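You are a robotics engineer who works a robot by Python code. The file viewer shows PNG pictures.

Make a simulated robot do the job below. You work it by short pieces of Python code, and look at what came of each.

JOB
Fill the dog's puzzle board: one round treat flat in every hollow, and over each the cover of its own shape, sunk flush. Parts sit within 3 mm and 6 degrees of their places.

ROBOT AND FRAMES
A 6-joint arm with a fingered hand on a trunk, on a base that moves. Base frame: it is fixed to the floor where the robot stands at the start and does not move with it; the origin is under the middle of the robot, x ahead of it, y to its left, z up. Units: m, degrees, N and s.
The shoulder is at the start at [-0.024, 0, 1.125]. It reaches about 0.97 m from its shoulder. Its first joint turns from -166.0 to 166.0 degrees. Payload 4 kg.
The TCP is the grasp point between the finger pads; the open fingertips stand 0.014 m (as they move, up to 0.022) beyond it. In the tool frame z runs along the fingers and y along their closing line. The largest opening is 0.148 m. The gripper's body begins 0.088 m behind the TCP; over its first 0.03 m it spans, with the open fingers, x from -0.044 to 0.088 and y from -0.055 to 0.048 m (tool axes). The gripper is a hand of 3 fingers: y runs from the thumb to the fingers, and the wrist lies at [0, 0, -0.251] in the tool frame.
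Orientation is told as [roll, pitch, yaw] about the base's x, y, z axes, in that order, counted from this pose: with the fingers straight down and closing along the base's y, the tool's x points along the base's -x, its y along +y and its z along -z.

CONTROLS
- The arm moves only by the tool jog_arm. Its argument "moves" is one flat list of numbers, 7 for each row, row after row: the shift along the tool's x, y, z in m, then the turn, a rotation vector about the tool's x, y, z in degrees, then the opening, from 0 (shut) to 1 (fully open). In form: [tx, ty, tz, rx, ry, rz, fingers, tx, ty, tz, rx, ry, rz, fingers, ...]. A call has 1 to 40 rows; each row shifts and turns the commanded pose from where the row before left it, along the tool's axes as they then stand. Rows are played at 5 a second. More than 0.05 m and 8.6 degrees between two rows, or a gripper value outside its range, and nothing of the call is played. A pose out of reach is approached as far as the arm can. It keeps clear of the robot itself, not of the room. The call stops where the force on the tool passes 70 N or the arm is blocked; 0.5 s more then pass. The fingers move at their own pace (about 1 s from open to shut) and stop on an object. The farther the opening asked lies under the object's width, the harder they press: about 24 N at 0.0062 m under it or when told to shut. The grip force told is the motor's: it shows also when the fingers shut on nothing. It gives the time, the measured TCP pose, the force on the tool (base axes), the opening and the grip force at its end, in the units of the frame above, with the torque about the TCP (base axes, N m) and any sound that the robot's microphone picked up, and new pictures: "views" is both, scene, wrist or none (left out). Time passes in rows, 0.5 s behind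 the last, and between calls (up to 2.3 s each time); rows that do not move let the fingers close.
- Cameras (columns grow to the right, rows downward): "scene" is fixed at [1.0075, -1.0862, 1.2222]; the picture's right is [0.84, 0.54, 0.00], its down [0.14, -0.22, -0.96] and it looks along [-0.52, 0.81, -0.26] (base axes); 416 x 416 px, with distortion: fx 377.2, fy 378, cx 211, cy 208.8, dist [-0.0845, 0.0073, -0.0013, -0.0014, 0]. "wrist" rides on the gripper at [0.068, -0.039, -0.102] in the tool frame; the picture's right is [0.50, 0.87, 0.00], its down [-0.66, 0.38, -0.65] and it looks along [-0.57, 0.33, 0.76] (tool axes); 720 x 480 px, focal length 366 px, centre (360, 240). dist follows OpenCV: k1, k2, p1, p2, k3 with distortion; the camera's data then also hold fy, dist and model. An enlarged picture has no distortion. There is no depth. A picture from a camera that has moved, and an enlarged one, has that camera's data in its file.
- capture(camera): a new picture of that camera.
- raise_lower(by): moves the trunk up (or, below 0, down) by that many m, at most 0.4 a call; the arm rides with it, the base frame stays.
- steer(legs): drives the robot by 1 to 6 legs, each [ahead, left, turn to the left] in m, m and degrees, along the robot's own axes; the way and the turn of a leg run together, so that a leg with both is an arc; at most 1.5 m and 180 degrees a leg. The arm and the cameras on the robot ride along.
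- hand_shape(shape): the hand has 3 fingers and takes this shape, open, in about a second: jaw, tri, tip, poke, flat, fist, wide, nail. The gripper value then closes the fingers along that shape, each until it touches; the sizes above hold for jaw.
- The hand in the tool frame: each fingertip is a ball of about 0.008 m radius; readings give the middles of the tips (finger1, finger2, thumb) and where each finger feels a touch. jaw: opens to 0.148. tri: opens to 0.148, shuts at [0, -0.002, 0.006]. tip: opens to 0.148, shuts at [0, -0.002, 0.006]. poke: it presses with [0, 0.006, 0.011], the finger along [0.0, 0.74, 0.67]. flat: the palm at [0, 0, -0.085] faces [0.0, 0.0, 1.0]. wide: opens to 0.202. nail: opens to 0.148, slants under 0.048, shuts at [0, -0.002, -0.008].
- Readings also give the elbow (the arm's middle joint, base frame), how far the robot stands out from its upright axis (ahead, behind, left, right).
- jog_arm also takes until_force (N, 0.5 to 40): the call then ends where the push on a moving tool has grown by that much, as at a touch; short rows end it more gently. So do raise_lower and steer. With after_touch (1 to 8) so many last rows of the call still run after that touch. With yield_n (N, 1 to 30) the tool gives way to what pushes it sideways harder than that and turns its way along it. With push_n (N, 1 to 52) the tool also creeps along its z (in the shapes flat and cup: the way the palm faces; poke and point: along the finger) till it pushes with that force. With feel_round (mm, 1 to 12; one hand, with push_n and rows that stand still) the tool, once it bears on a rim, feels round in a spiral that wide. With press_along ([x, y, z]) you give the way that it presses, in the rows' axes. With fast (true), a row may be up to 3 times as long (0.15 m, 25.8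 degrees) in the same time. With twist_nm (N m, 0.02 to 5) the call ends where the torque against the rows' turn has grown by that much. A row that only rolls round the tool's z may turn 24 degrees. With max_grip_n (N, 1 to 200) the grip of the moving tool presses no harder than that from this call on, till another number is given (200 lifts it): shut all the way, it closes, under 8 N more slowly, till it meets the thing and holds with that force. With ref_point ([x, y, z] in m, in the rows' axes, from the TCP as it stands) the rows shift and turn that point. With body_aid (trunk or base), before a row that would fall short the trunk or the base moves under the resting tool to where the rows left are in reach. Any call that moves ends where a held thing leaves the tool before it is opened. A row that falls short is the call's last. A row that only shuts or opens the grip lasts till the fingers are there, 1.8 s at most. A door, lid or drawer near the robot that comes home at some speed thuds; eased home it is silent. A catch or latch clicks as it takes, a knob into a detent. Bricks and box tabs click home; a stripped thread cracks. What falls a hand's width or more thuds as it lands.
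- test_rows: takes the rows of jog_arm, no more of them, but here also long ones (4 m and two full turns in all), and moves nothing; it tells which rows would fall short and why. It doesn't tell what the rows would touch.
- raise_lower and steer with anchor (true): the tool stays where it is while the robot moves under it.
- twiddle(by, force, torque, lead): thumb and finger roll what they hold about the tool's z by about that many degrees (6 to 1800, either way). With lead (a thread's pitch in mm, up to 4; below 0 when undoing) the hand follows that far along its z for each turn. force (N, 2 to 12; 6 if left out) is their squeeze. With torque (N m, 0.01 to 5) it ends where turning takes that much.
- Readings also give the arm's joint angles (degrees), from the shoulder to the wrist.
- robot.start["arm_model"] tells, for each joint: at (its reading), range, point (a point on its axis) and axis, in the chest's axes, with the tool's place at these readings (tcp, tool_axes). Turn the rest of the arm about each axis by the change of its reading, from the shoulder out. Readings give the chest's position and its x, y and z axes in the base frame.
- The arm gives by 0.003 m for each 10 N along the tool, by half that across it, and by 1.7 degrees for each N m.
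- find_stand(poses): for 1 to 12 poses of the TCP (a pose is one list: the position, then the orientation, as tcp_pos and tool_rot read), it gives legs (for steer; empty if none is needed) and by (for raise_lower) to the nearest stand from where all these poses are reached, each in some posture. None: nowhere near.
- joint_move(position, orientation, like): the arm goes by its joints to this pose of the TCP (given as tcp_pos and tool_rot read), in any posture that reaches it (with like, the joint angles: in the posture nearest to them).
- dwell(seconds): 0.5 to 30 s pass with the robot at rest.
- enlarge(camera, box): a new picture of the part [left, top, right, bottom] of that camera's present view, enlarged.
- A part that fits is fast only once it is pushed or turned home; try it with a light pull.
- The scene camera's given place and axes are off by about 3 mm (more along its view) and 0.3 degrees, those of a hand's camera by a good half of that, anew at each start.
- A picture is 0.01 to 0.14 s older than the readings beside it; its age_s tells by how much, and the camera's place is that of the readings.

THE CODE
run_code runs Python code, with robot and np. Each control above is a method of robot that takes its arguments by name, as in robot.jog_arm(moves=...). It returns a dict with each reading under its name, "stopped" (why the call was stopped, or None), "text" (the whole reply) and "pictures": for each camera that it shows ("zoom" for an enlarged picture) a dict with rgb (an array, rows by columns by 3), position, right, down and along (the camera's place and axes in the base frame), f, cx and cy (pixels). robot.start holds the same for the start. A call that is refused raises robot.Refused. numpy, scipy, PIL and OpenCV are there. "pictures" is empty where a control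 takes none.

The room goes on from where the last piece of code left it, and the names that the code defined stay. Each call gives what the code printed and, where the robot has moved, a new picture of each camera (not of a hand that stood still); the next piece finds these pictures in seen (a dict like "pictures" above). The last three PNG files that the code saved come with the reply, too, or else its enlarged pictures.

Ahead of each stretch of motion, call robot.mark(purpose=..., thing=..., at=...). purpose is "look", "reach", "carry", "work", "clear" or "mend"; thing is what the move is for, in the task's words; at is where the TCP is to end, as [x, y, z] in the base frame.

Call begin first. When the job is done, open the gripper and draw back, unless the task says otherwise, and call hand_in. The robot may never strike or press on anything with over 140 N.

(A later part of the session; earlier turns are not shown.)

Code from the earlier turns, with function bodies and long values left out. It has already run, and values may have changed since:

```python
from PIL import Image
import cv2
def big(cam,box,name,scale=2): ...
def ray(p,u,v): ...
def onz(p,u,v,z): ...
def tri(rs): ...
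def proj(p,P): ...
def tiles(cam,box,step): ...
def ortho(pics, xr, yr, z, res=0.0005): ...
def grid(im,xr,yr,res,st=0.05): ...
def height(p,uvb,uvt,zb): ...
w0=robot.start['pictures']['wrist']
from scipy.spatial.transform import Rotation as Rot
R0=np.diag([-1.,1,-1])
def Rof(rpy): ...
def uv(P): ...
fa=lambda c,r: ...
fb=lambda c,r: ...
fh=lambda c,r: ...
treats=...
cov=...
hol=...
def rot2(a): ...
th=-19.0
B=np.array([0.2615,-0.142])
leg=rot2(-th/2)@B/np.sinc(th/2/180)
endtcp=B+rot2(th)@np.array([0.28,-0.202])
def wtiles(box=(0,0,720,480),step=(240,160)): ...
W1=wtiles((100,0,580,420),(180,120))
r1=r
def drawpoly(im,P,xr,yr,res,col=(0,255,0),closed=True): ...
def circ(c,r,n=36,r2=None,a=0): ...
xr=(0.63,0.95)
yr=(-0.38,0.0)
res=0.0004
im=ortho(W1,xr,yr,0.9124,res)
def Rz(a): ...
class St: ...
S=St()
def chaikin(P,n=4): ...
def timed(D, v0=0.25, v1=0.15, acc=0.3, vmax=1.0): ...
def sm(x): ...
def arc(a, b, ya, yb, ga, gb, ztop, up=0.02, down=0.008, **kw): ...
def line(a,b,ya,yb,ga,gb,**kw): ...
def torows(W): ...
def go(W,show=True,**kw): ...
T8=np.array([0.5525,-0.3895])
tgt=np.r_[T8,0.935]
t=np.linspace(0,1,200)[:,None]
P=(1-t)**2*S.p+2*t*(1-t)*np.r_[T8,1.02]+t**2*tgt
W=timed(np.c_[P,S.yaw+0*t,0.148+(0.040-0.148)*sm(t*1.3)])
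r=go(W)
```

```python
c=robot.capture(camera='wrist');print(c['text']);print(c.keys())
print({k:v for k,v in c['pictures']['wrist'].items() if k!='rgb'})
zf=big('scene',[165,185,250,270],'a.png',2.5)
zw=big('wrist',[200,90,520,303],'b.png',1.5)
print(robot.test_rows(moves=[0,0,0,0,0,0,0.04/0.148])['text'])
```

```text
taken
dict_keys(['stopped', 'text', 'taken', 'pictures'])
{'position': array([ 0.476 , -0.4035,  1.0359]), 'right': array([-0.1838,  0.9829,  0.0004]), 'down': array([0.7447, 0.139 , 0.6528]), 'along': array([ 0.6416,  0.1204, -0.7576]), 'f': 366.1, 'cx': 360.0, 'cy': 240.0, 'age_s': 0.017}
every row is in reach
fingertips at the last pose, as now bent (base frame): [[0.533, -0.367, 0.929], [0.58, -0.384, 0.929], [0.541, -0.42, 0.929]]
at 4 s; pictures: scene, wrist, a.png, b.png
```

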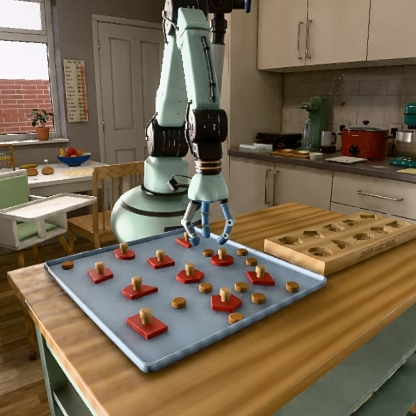

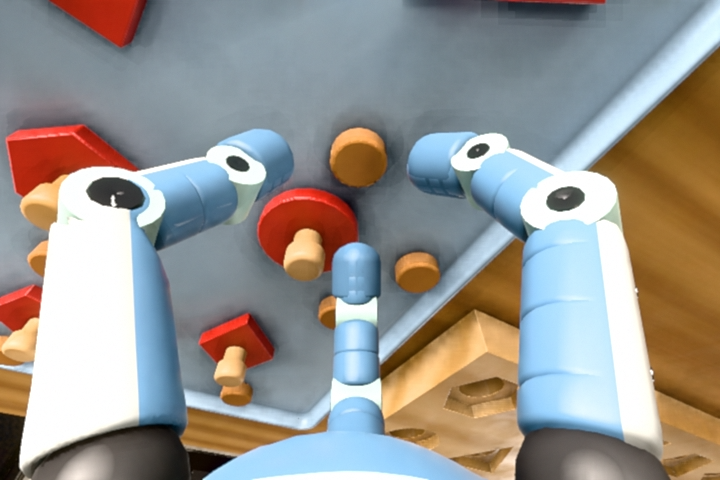

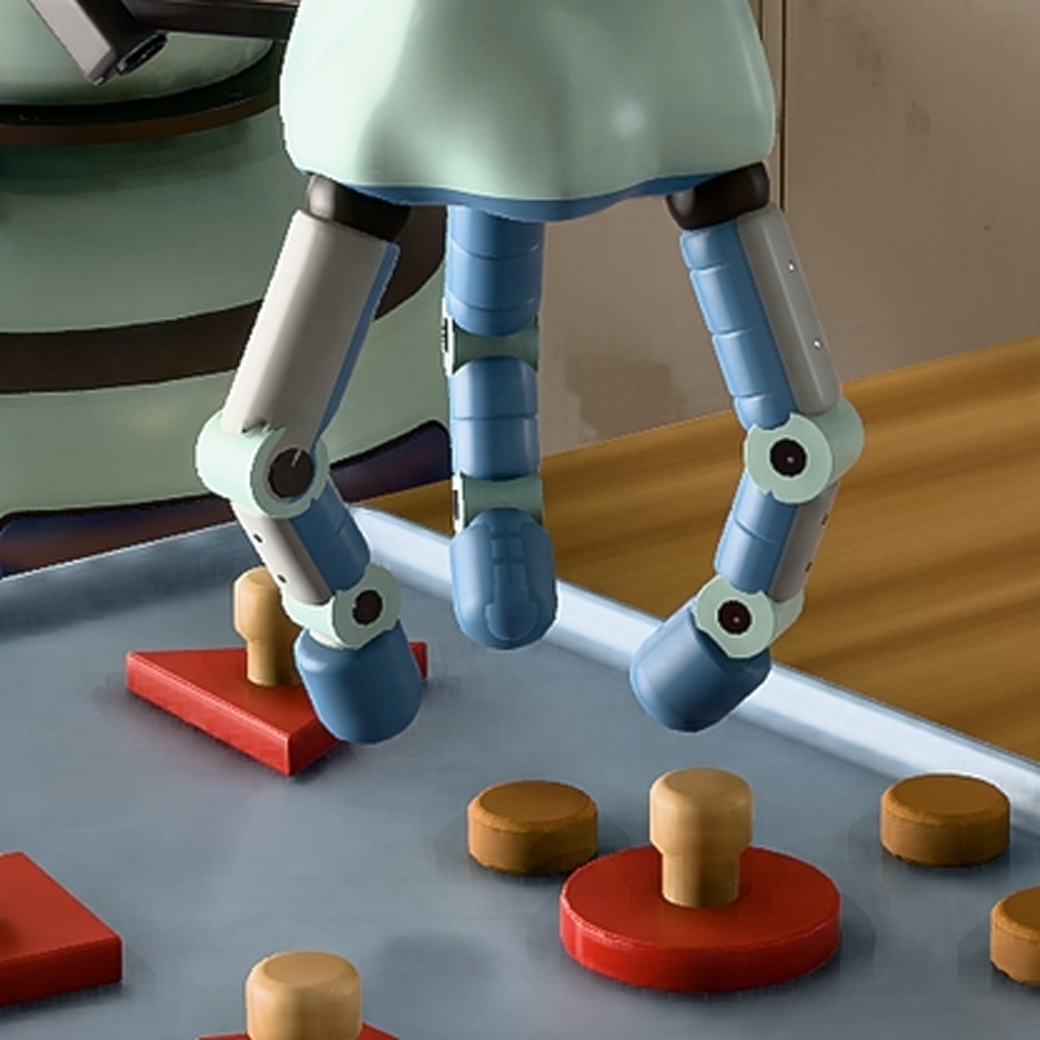

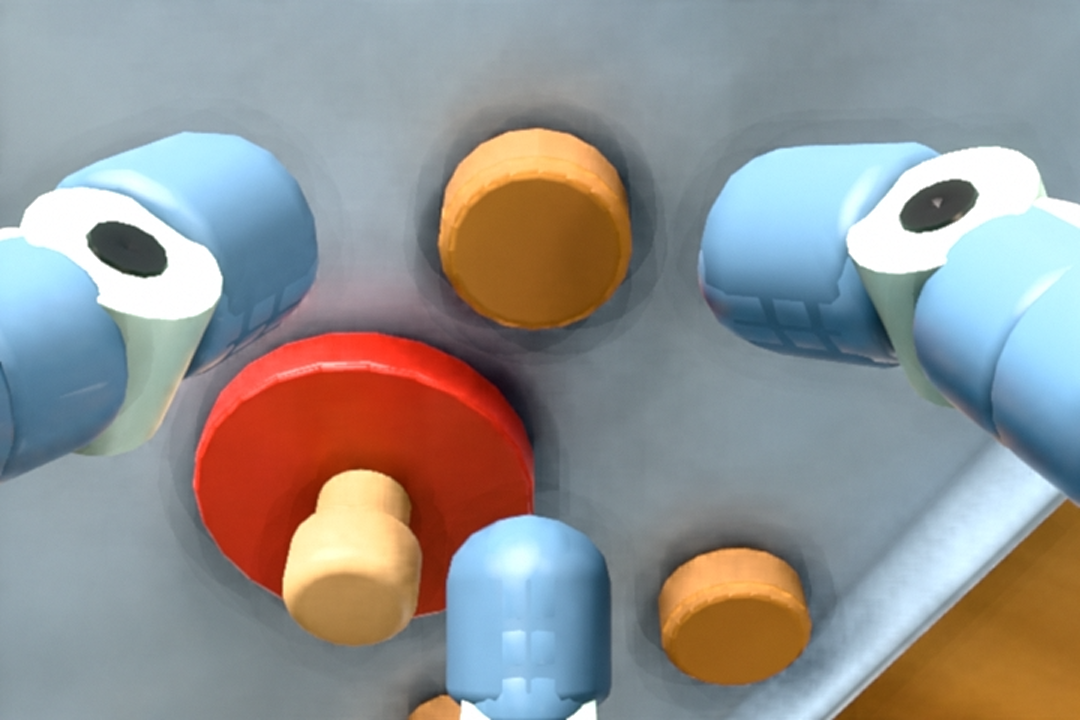

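```python
def toolcam(p,P,R):
    return R.T@(np.array(p['position'])-P),np.array([R.T@np.array(p[k]) for k in('right','down','along')])
for rr,p in [(robot.start,w0),(r1,W1[0]),(r,zw)]:
    a,b=toolcam(p,np.array(rr['tcp_pos']),Rof(rr['tool_rot']));print(a,b.ravel())
CAMT=np.array([0.068,-0.039,-0.102])
def tool2world(p):
    # tool pose implied by the camera's given pose
    Rc=np.array([p['right'],p['down'],p['along']]).T
    R=Rc@CAMR; return np.array(p['position'])-R@CAMT,R
CAMR=np.mean([toolcam(p,np.array(rr['tcp_pos']),Rof(rr['tool_rot']))[1] for rr,p in [(robot.start,w0),(r1,W1[0]),(r,zw)]],0)
u_,_,v_=np.linalg.svd(CAMR);CAMR=u_@v_
P,R=tool2world(zw);print(P,Rot.from_matrix(R@R0.T).as_euler('xyz',degrees=True))
im=cv2.resize(zw['rgb'],None,fx=1.5,fy=1.5,interpolation=cv2.INTER_CUBIC)
def drawball(im,p,C,rad,s,col):
    q=proj(p,C)*s;d=(C-np.array(p['position']))@np.array(p['along'])
    cv2.circle(im,tuple(q.astype(int)),int(rad*p['f']*s/d),col,1,cv2.LINE_AA);cv2.circle(im,tuple(q.astype(int)),2,col,-1)
for tp in r['fingertips']: drawball(im,zw,P+R@np.array(tp),0.008,1.5,(255,0,0))
for a in (30,150,270): drawball(im,zw,P+R@np.array([0.028*np.cos(np.radians(a)),0.028*np.sin(np.radians(a)),0.006]),0.008,1.5,(0,255,0))
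q=proj(zw,np.c_[circ(T8,0.0125),np.full(36,0.8925)])*1.5;cv2.polylines(im,[q.astype(np.int32)],True,(0,255,0))
Image.fromarray(im).save('a.png')
im=cv2.resize(zf['rgb'],None,fx=2.5,fy=2.5,interpolation=cv2.INTER_CUBIC)
for tp in r['fingertips']: drawball(im,zf,P+R@np.array(tp),0.008,2.5,(255,0,0))
Image.fromarray(im).save('b.png')
```

```text
[ 0.0689 -0.0405 -0.1024] [ 0.4991  0.8665  0.003  -0.6543  0.3791 -0.6543 -0.5681  0.3247  0.7562]
[ 0.0688 -0.0385 -0.1016] [ 0.498   0.8671  0.0006 -0.6556  0.377  -0.6543 -0.5675  0.3255  0.7563]
[ 0.0681 -0.039  -0.1036] [ 0.4983  0.8669 -0.0004 -0.6569  0.3773 -0.6528 -0.5657  0.3257  0.7576]
[ 0.5529 -0.389   0.9338] [  0.0351   0.1092 -19.3083]
at 4 s; pictures: a.png, b.png
```

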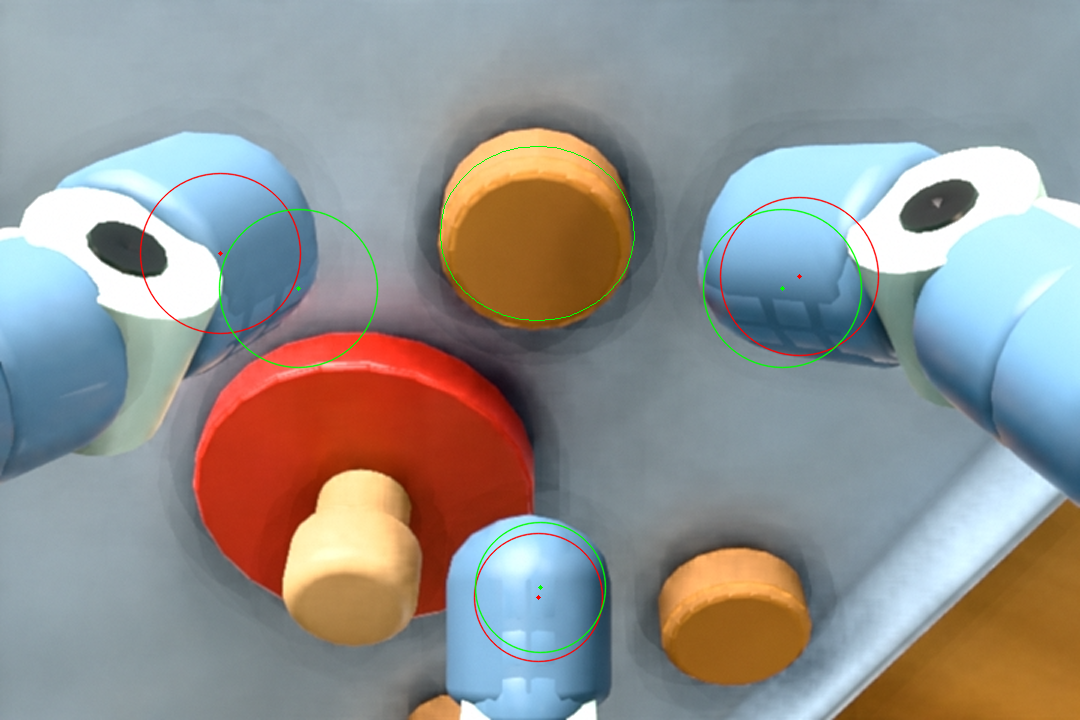

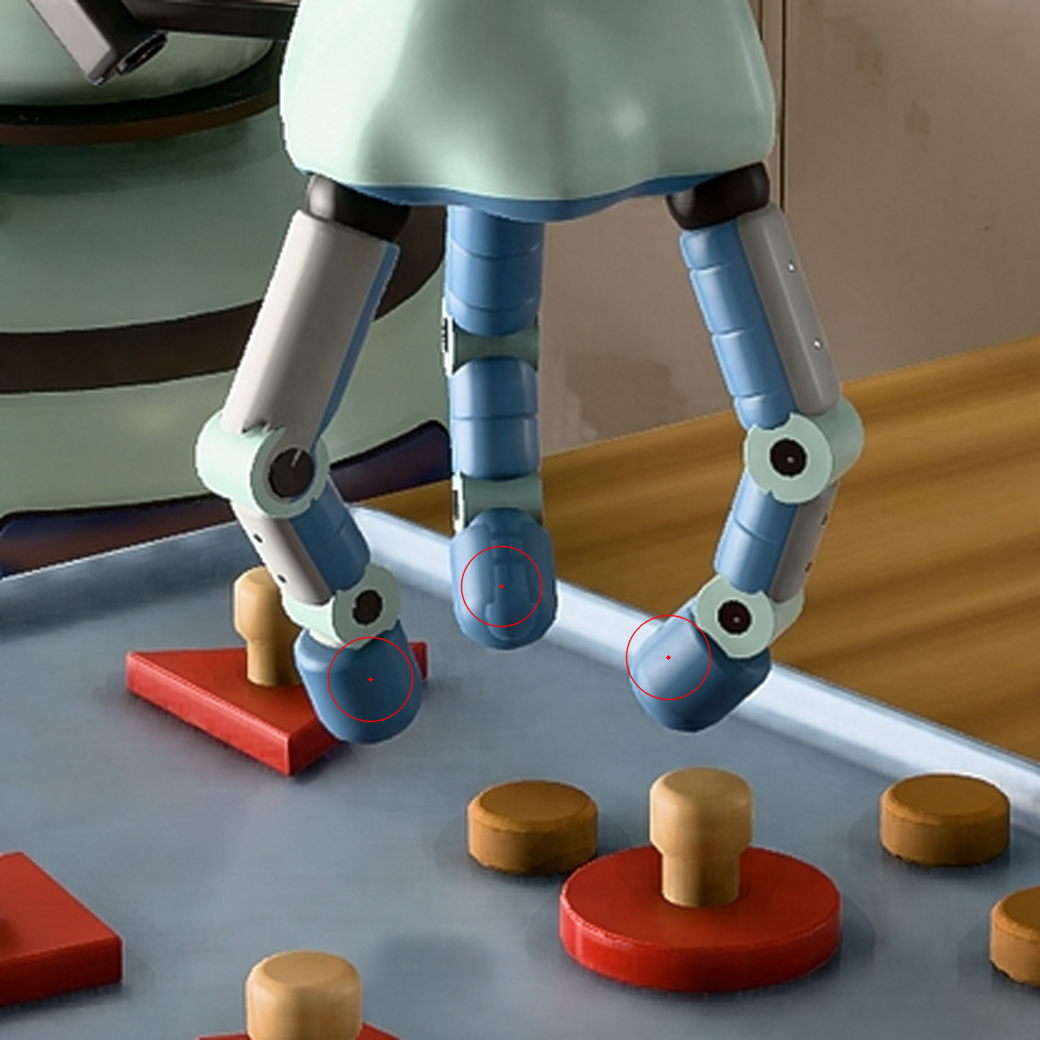

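```python
W2=wtiles((60,0,660,480),(240,160)); r2=r
W=[[*T8,z,S.yaw,0.040] for z in np.linspace(0.935,0.893,9)[1:]]
r=go(W,until_force=2.5);print(r['text'])
```

```text
t 6.7 n 8 stop stopped in row 8: the force on the tool changed by as much as was asked; the commanded pose now lies on the row's line, as far along as the tool got | cmd [ 0.5525 -0.3895  0.893 ] -19.3 | read-cmd mm [0.  0.8 8. ] [0.0, 0.0, -19.3] F [-0.6, -0.7, 0.4] open 0.0393 grip 0.0 {'touch': [[0.0239, 0.013, 0.0145], [-0.0228, 0.0136, 0.0151], None]}
t: 6.7
tcp_pos: [0.5525, -0.3887, 0.901]
tool_rot: [0.0, 0.0, -19.3]
wrist_force: [-0.6, -0.7, 0.4]
wrist_torque: [0.0, -0.01, -0.02]
opening: 0.0393
finger_force: 0.0
shape: jaw
fingertips: [[0.0242, 0.0139, 0.0061], [-0.0239, 0.0137, 0.0066], [0.0001, -0.0281, 0.0062]]
touch: [[0.0239, 0.013, 0.0145], [-0.0228, 0.0136, 0.0151], -]
joint angles: [19.3, 20.9, 0.0, 123.7, 5.4, 28.2, -113.9]
elbow: [0.405, -0.2568, 1.4357]
joints allow a turn about the tool's z of: [280.0, -60.0]
trunk travel left (down, up): [-0.275, 0.042]
robot x, y, heading: [0.2586, -0.1457, -19.3]
stands out: [0.423, 0.278, 0.364, 0.26]
chest position: [0.2051, -0.1253, 1.1289]
chest axes: [[0.935, -0.3292, -0.1322], [0.3321, 0.9432, 0.0], [0.1247, -0.0439, 0.9912]]
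stopped in row 8: the force on the tool changed by as much as was asked; the commanded pose now lies on the row's line, as far along as the tool got
at 7 s; pictures: scene, wrist, 089_zoom.png, 090_zoom.png, 091_zoom.png
```

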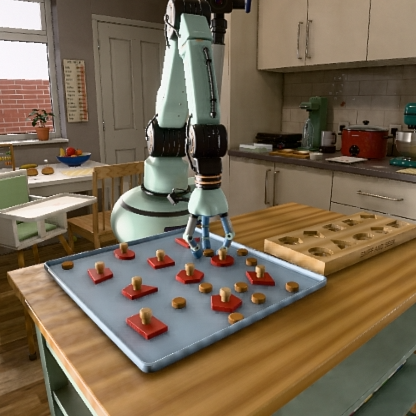

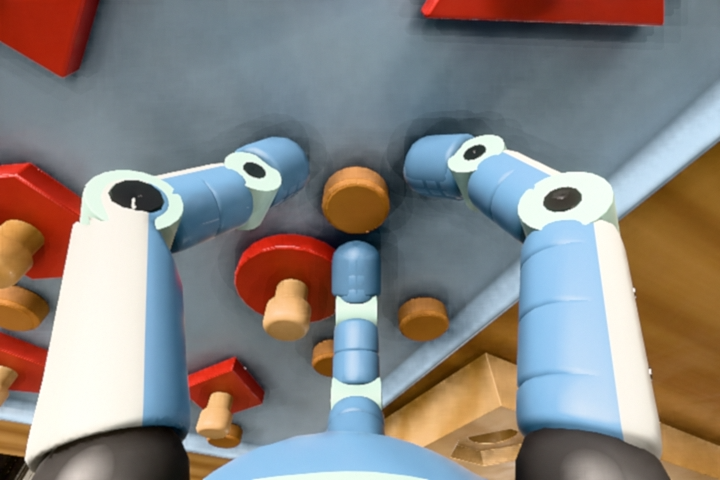

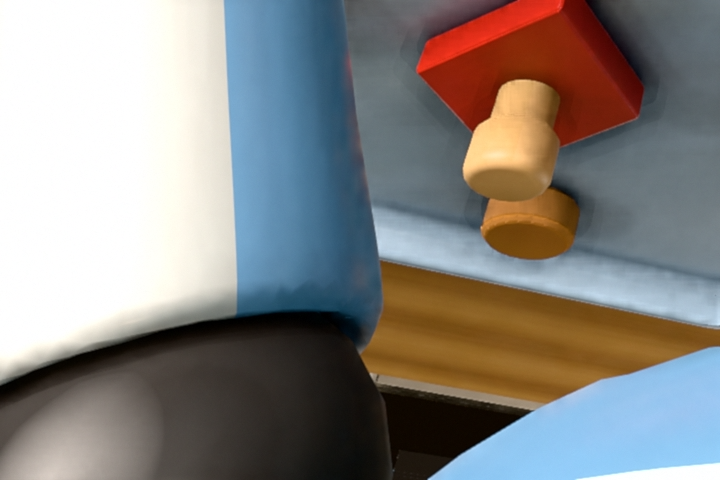

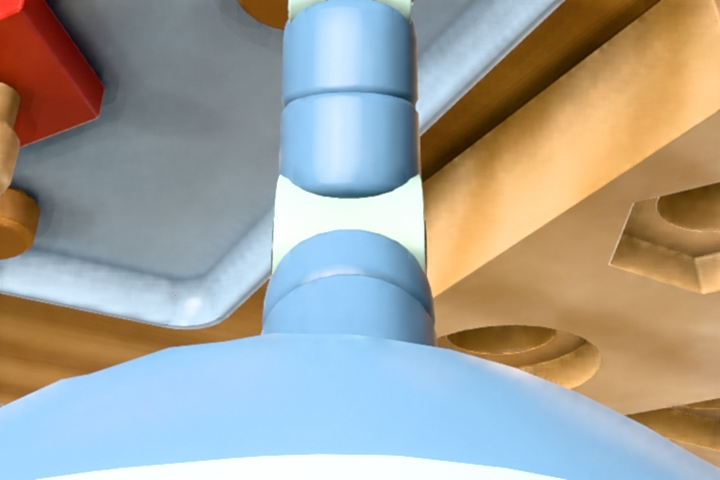

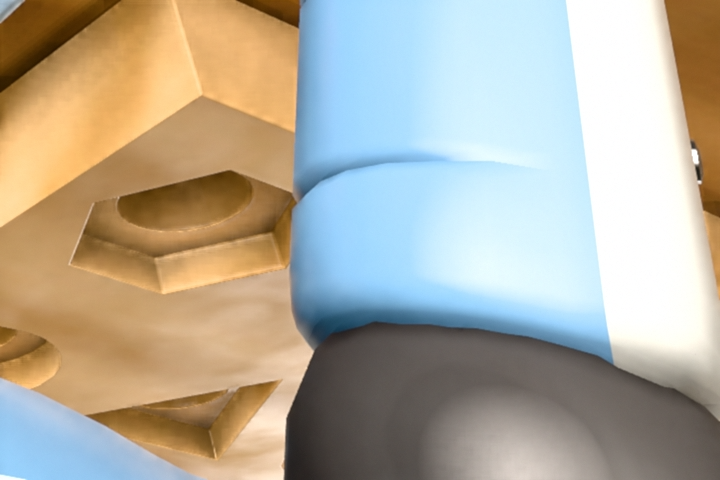

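```python
print(tool2world(seen['wrist'])[0])
S.p[2]=0.9005
r=go([[*S.p,S.yaw,0.0]],max_grip_n=8);print(r['text'])
zw=big('wrist',[240,110,480,270],'a.png',1.5);print(tool2world(zw)[0])
zf=big('scene',[172,212,241,281],'b.png',2.5)
```

```text
[ 0.5523 -0.388   0.9   ]
t 8.0 n 1 stop None | cmd [ 0.5525 -0.3895  0.9005] -19.3 | read-cmd mm [-0.1  0.7  0.2] [0.0, 0.0, -19.3] F [-0.4, -0.6, -0.4] open 0.0211 grip 7.7 {'touch': [[0.011, 0.0053, 0.0056], [-0.0116, 0.0059, 0.0059], [0.0002, -0.0119, 0.0061]]}
t: 8.0
tcp_pos: [0.5524, -0.3888, 0.9007]
tool_rot: [0.0, 0.0, -19.3]
wrist_force: [-0.4, -0.6, -0.4]
mean force: [0.15, 0.08, 1.31]
wrist_torque: [-0.03, 0.03, -0.03]
opening: 0.0211
finger_force: 7.7
shape: jaw
fingertips: [[0.0164, 0.0096, 0.0048], [-0.0146, 0.0093, 0.0057], [-0.0006, -0.018, 0.0062]]
touch: [[0.011, 0.0053, 0.0056], [-0.0116, 0.0059, 0.0059], [0.0002, -0.0119, 0.0061]]
joint angles: [19.3, 21.0, 0.0, 123.8, 5.4, 28.2, -113.9]
elbow: [0.405, -0.2568, 1.4357]
joints allow a turn about the tool's z of: [280.0, -60.0]
trunk travel left (down, up): [-0.275, 0.042]
robot x, y, heading: [0.2586, -0.1457, -19.3]
stands out: [0.418, 0.278, 0.364, 0.26]
chest position: [0.2052, -0.1254, 1.1289]
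chest axes: [[0.935, -0.3292, -0.1323], [0.3321, 0.9432, 0.0], [0.1248, -0.044, 0.9912]]
[ 0.5523 -0.388   0.8998]
at 8 s; pictures: scene, wrist, a.png, b.png
```

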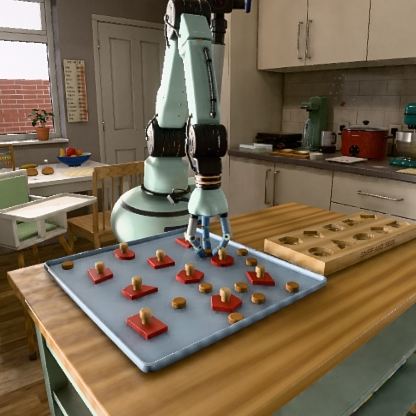

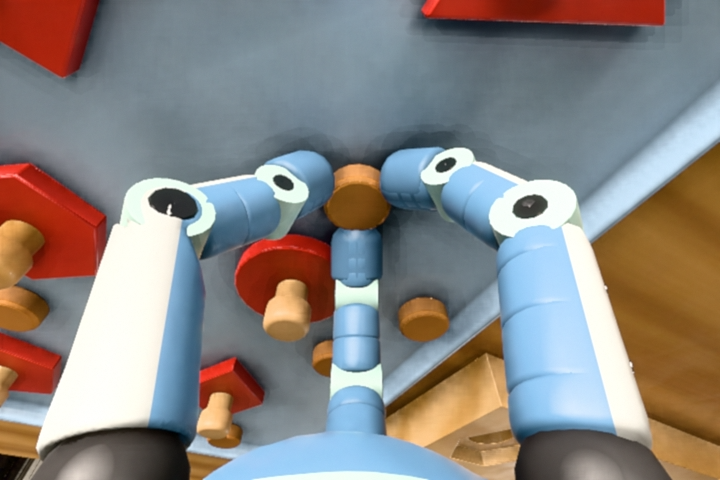

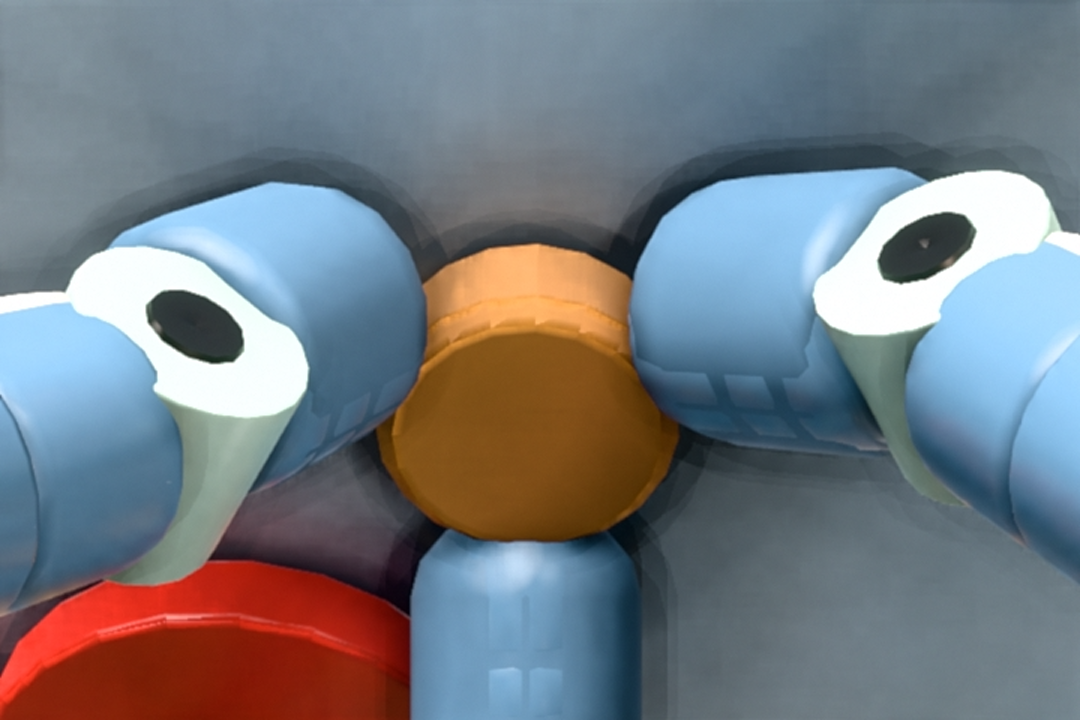

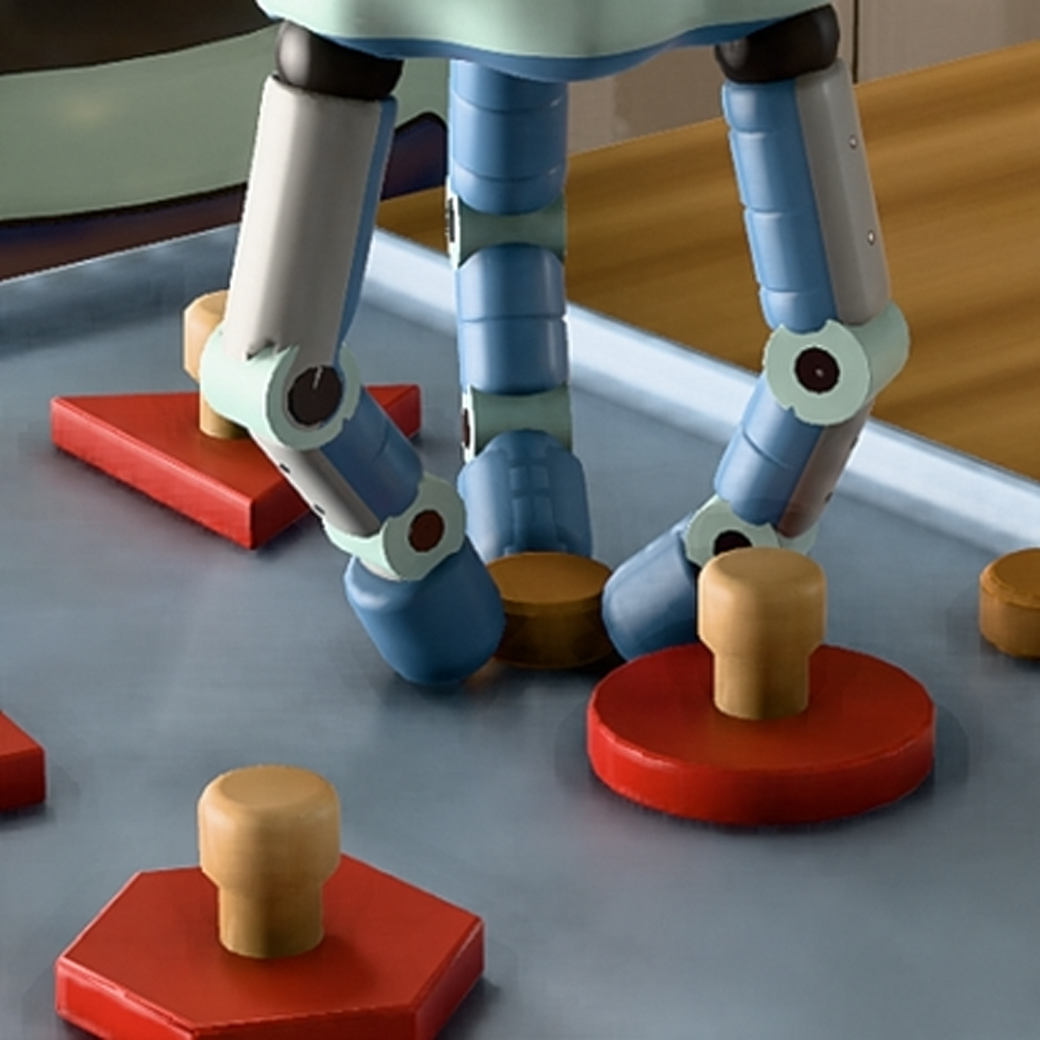

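```python
H=np.array([0.7103,-0.2692])
robot.mark(purpose='carry',thing='treat',at=[*H,0.924])
W=arc(S.p,[*H,0.947],S.yaw,-21.5,0,0,0.965,up=0.025,down=0.004)
print(W)
r=go(W);print(r['text'])
W3=wtiles((60,0,660,480),(240,160)); r3=r
zw=big('wrist',[210,60,510,260],'a.png',1.5);print(tool2world(zw)[0])
```

```text
[[  0.5525  -0.3895   0.9114 -19.3      0.    ]
 [  0.5532  -0.389    0.9336 -19.3092   0.    ]
 [  0.5703  -0.3759   0.9576 -19.5482   0.    ]
 [  0.6028  -0.3511   0.9649 -20.0015   0.    ]
 [  0.6363  -0.3256   0.965  -20.4686   0.    ]
 [  0.669   -0.3007   0.9647 -20.9236   0.    ]
 [  0.6939  -0.2817   0.9621 -21.2713   0.    ]
 [  0.7088  -0.2704   0.9553 -21.4785   0.    ]
 [  0.7103  -0.2692   0.947  -21.5      0.    ]]
t 10.2 n 9 stop None | cmd [ 0.7103 -0.2692  0.947 ] -21.5 | read-cmd mm [-2.1  0.6 -0.3] [0.0, -0.2, -21.3] F [0.9, -0.9, -0.4] open 0.0212 grip 8.5 {'touch': [[0.0116, 0.0063, 0.0053], [-0.0111, 0.0061, 0.0047], [-0.0001, -0.0113, 0.0055]]}
t: 10.2
tcp_pos: [0.7082, -0.2686, 0.9467]
tool_rot: [0.0, -0.2, -21.3]
wrist_force: [0.9, -0.9, -0.4]
wrist_torque: [0.0, -0.03, -0.01]
opening: 0.0212
finger_force: 8.5
shape: jaw
fingertips: [[0.0164, 0.0096, 0.0048], [-0.0152, 0.0092, 0.0055], [-0.0006, -0.018, 0.0062]]
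touch: [[0.0116, 0.0063, 0.0053], [-0.0111, 0.0061, 0.0047], [-0.0001, -0.0113, 0.0055]]
joint angles: [-3.9, 24.2, 0.0, 105.3, -0.7, 42.8, -83.7]
elbow: [0.4555, -0.1985, 1.4254]
joints allow a turn about the tool's z of: [250.0, -90.0]
trunk travel left (down, up): [-0.275, 0.042]
robot x, y, heading: [0.2586, -0.1457, -19.3]
stands out: [0.525, 0.278, 0.364, 0.26]
chest position: [0.2051, -0.1254, 1.1289]
chest axes: [[0.935, -0.3292, -0.1322], [0.3321, 0.9433, 0.0], [0.1246, -0.0439, 0.9912]]
[ 0.7089 -0.2676  0.9476]
at 10 s; pictures: scene, wrist, a.png
```

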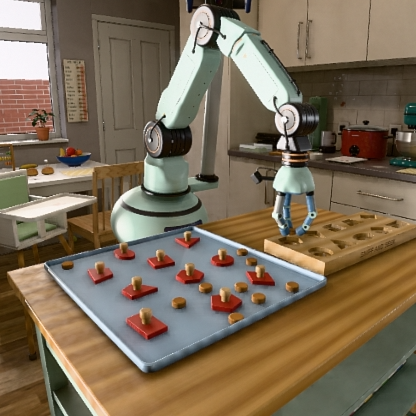

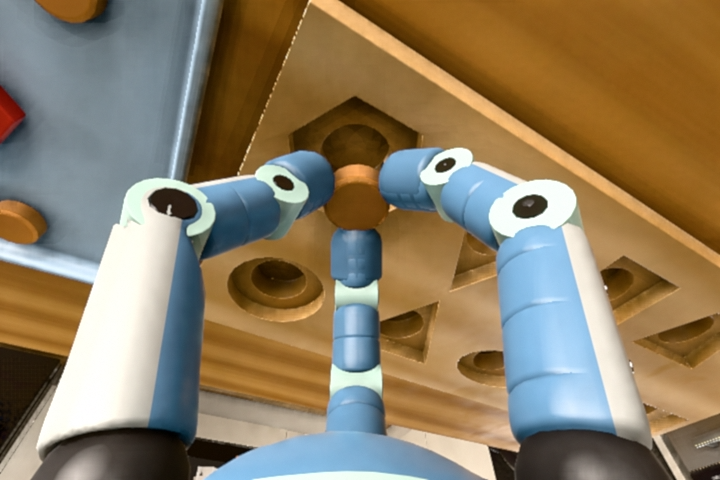

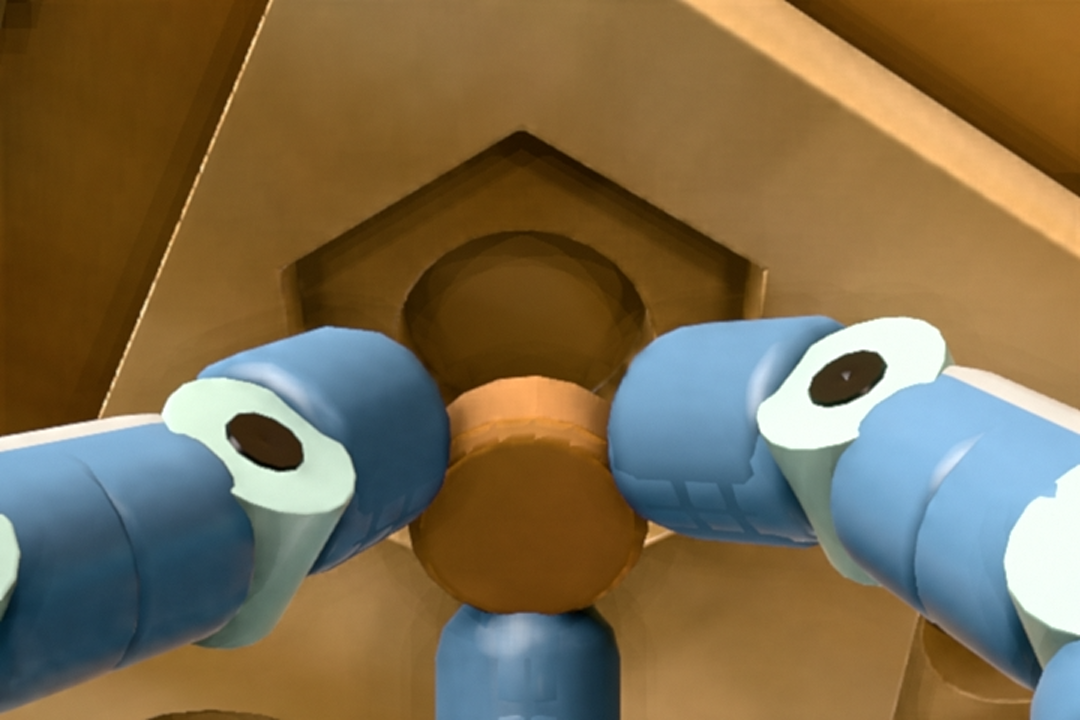

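```python
xr=(0.64,0.90);yr=(-0.36,0.0);res=0.0003
im=ortho(W3,xr,yr,0.9124,res)
for k in hol: drawpoly(im,np.array(hol[k]),xr,yr,res)
Image.fromarray(grid(im,xr,yr,res)).save('a.png')
xr=(0.66,0.76);yr=(-0.32,-0.22);res=0.0001
im=ortho([zw],xr,yr,0.9034,res)
drawpoly(im,circ(H,0.016),xr,yr,res)
Image.fromarray(grid(im,xr,yr,res,0.01)).save('b.png')
P,R=tool2world(zw)
im=ortho([zw],xr,yr,P[2]-0.0055,res)
drawpoly(im,circ(P,0.0125),xr,yr,res)
Image.fromarray(grid(im,xr,yr,res,0.01)).save('c.png')
```

```text
at 10 s; pictures: a.png, b.png, c.png
```

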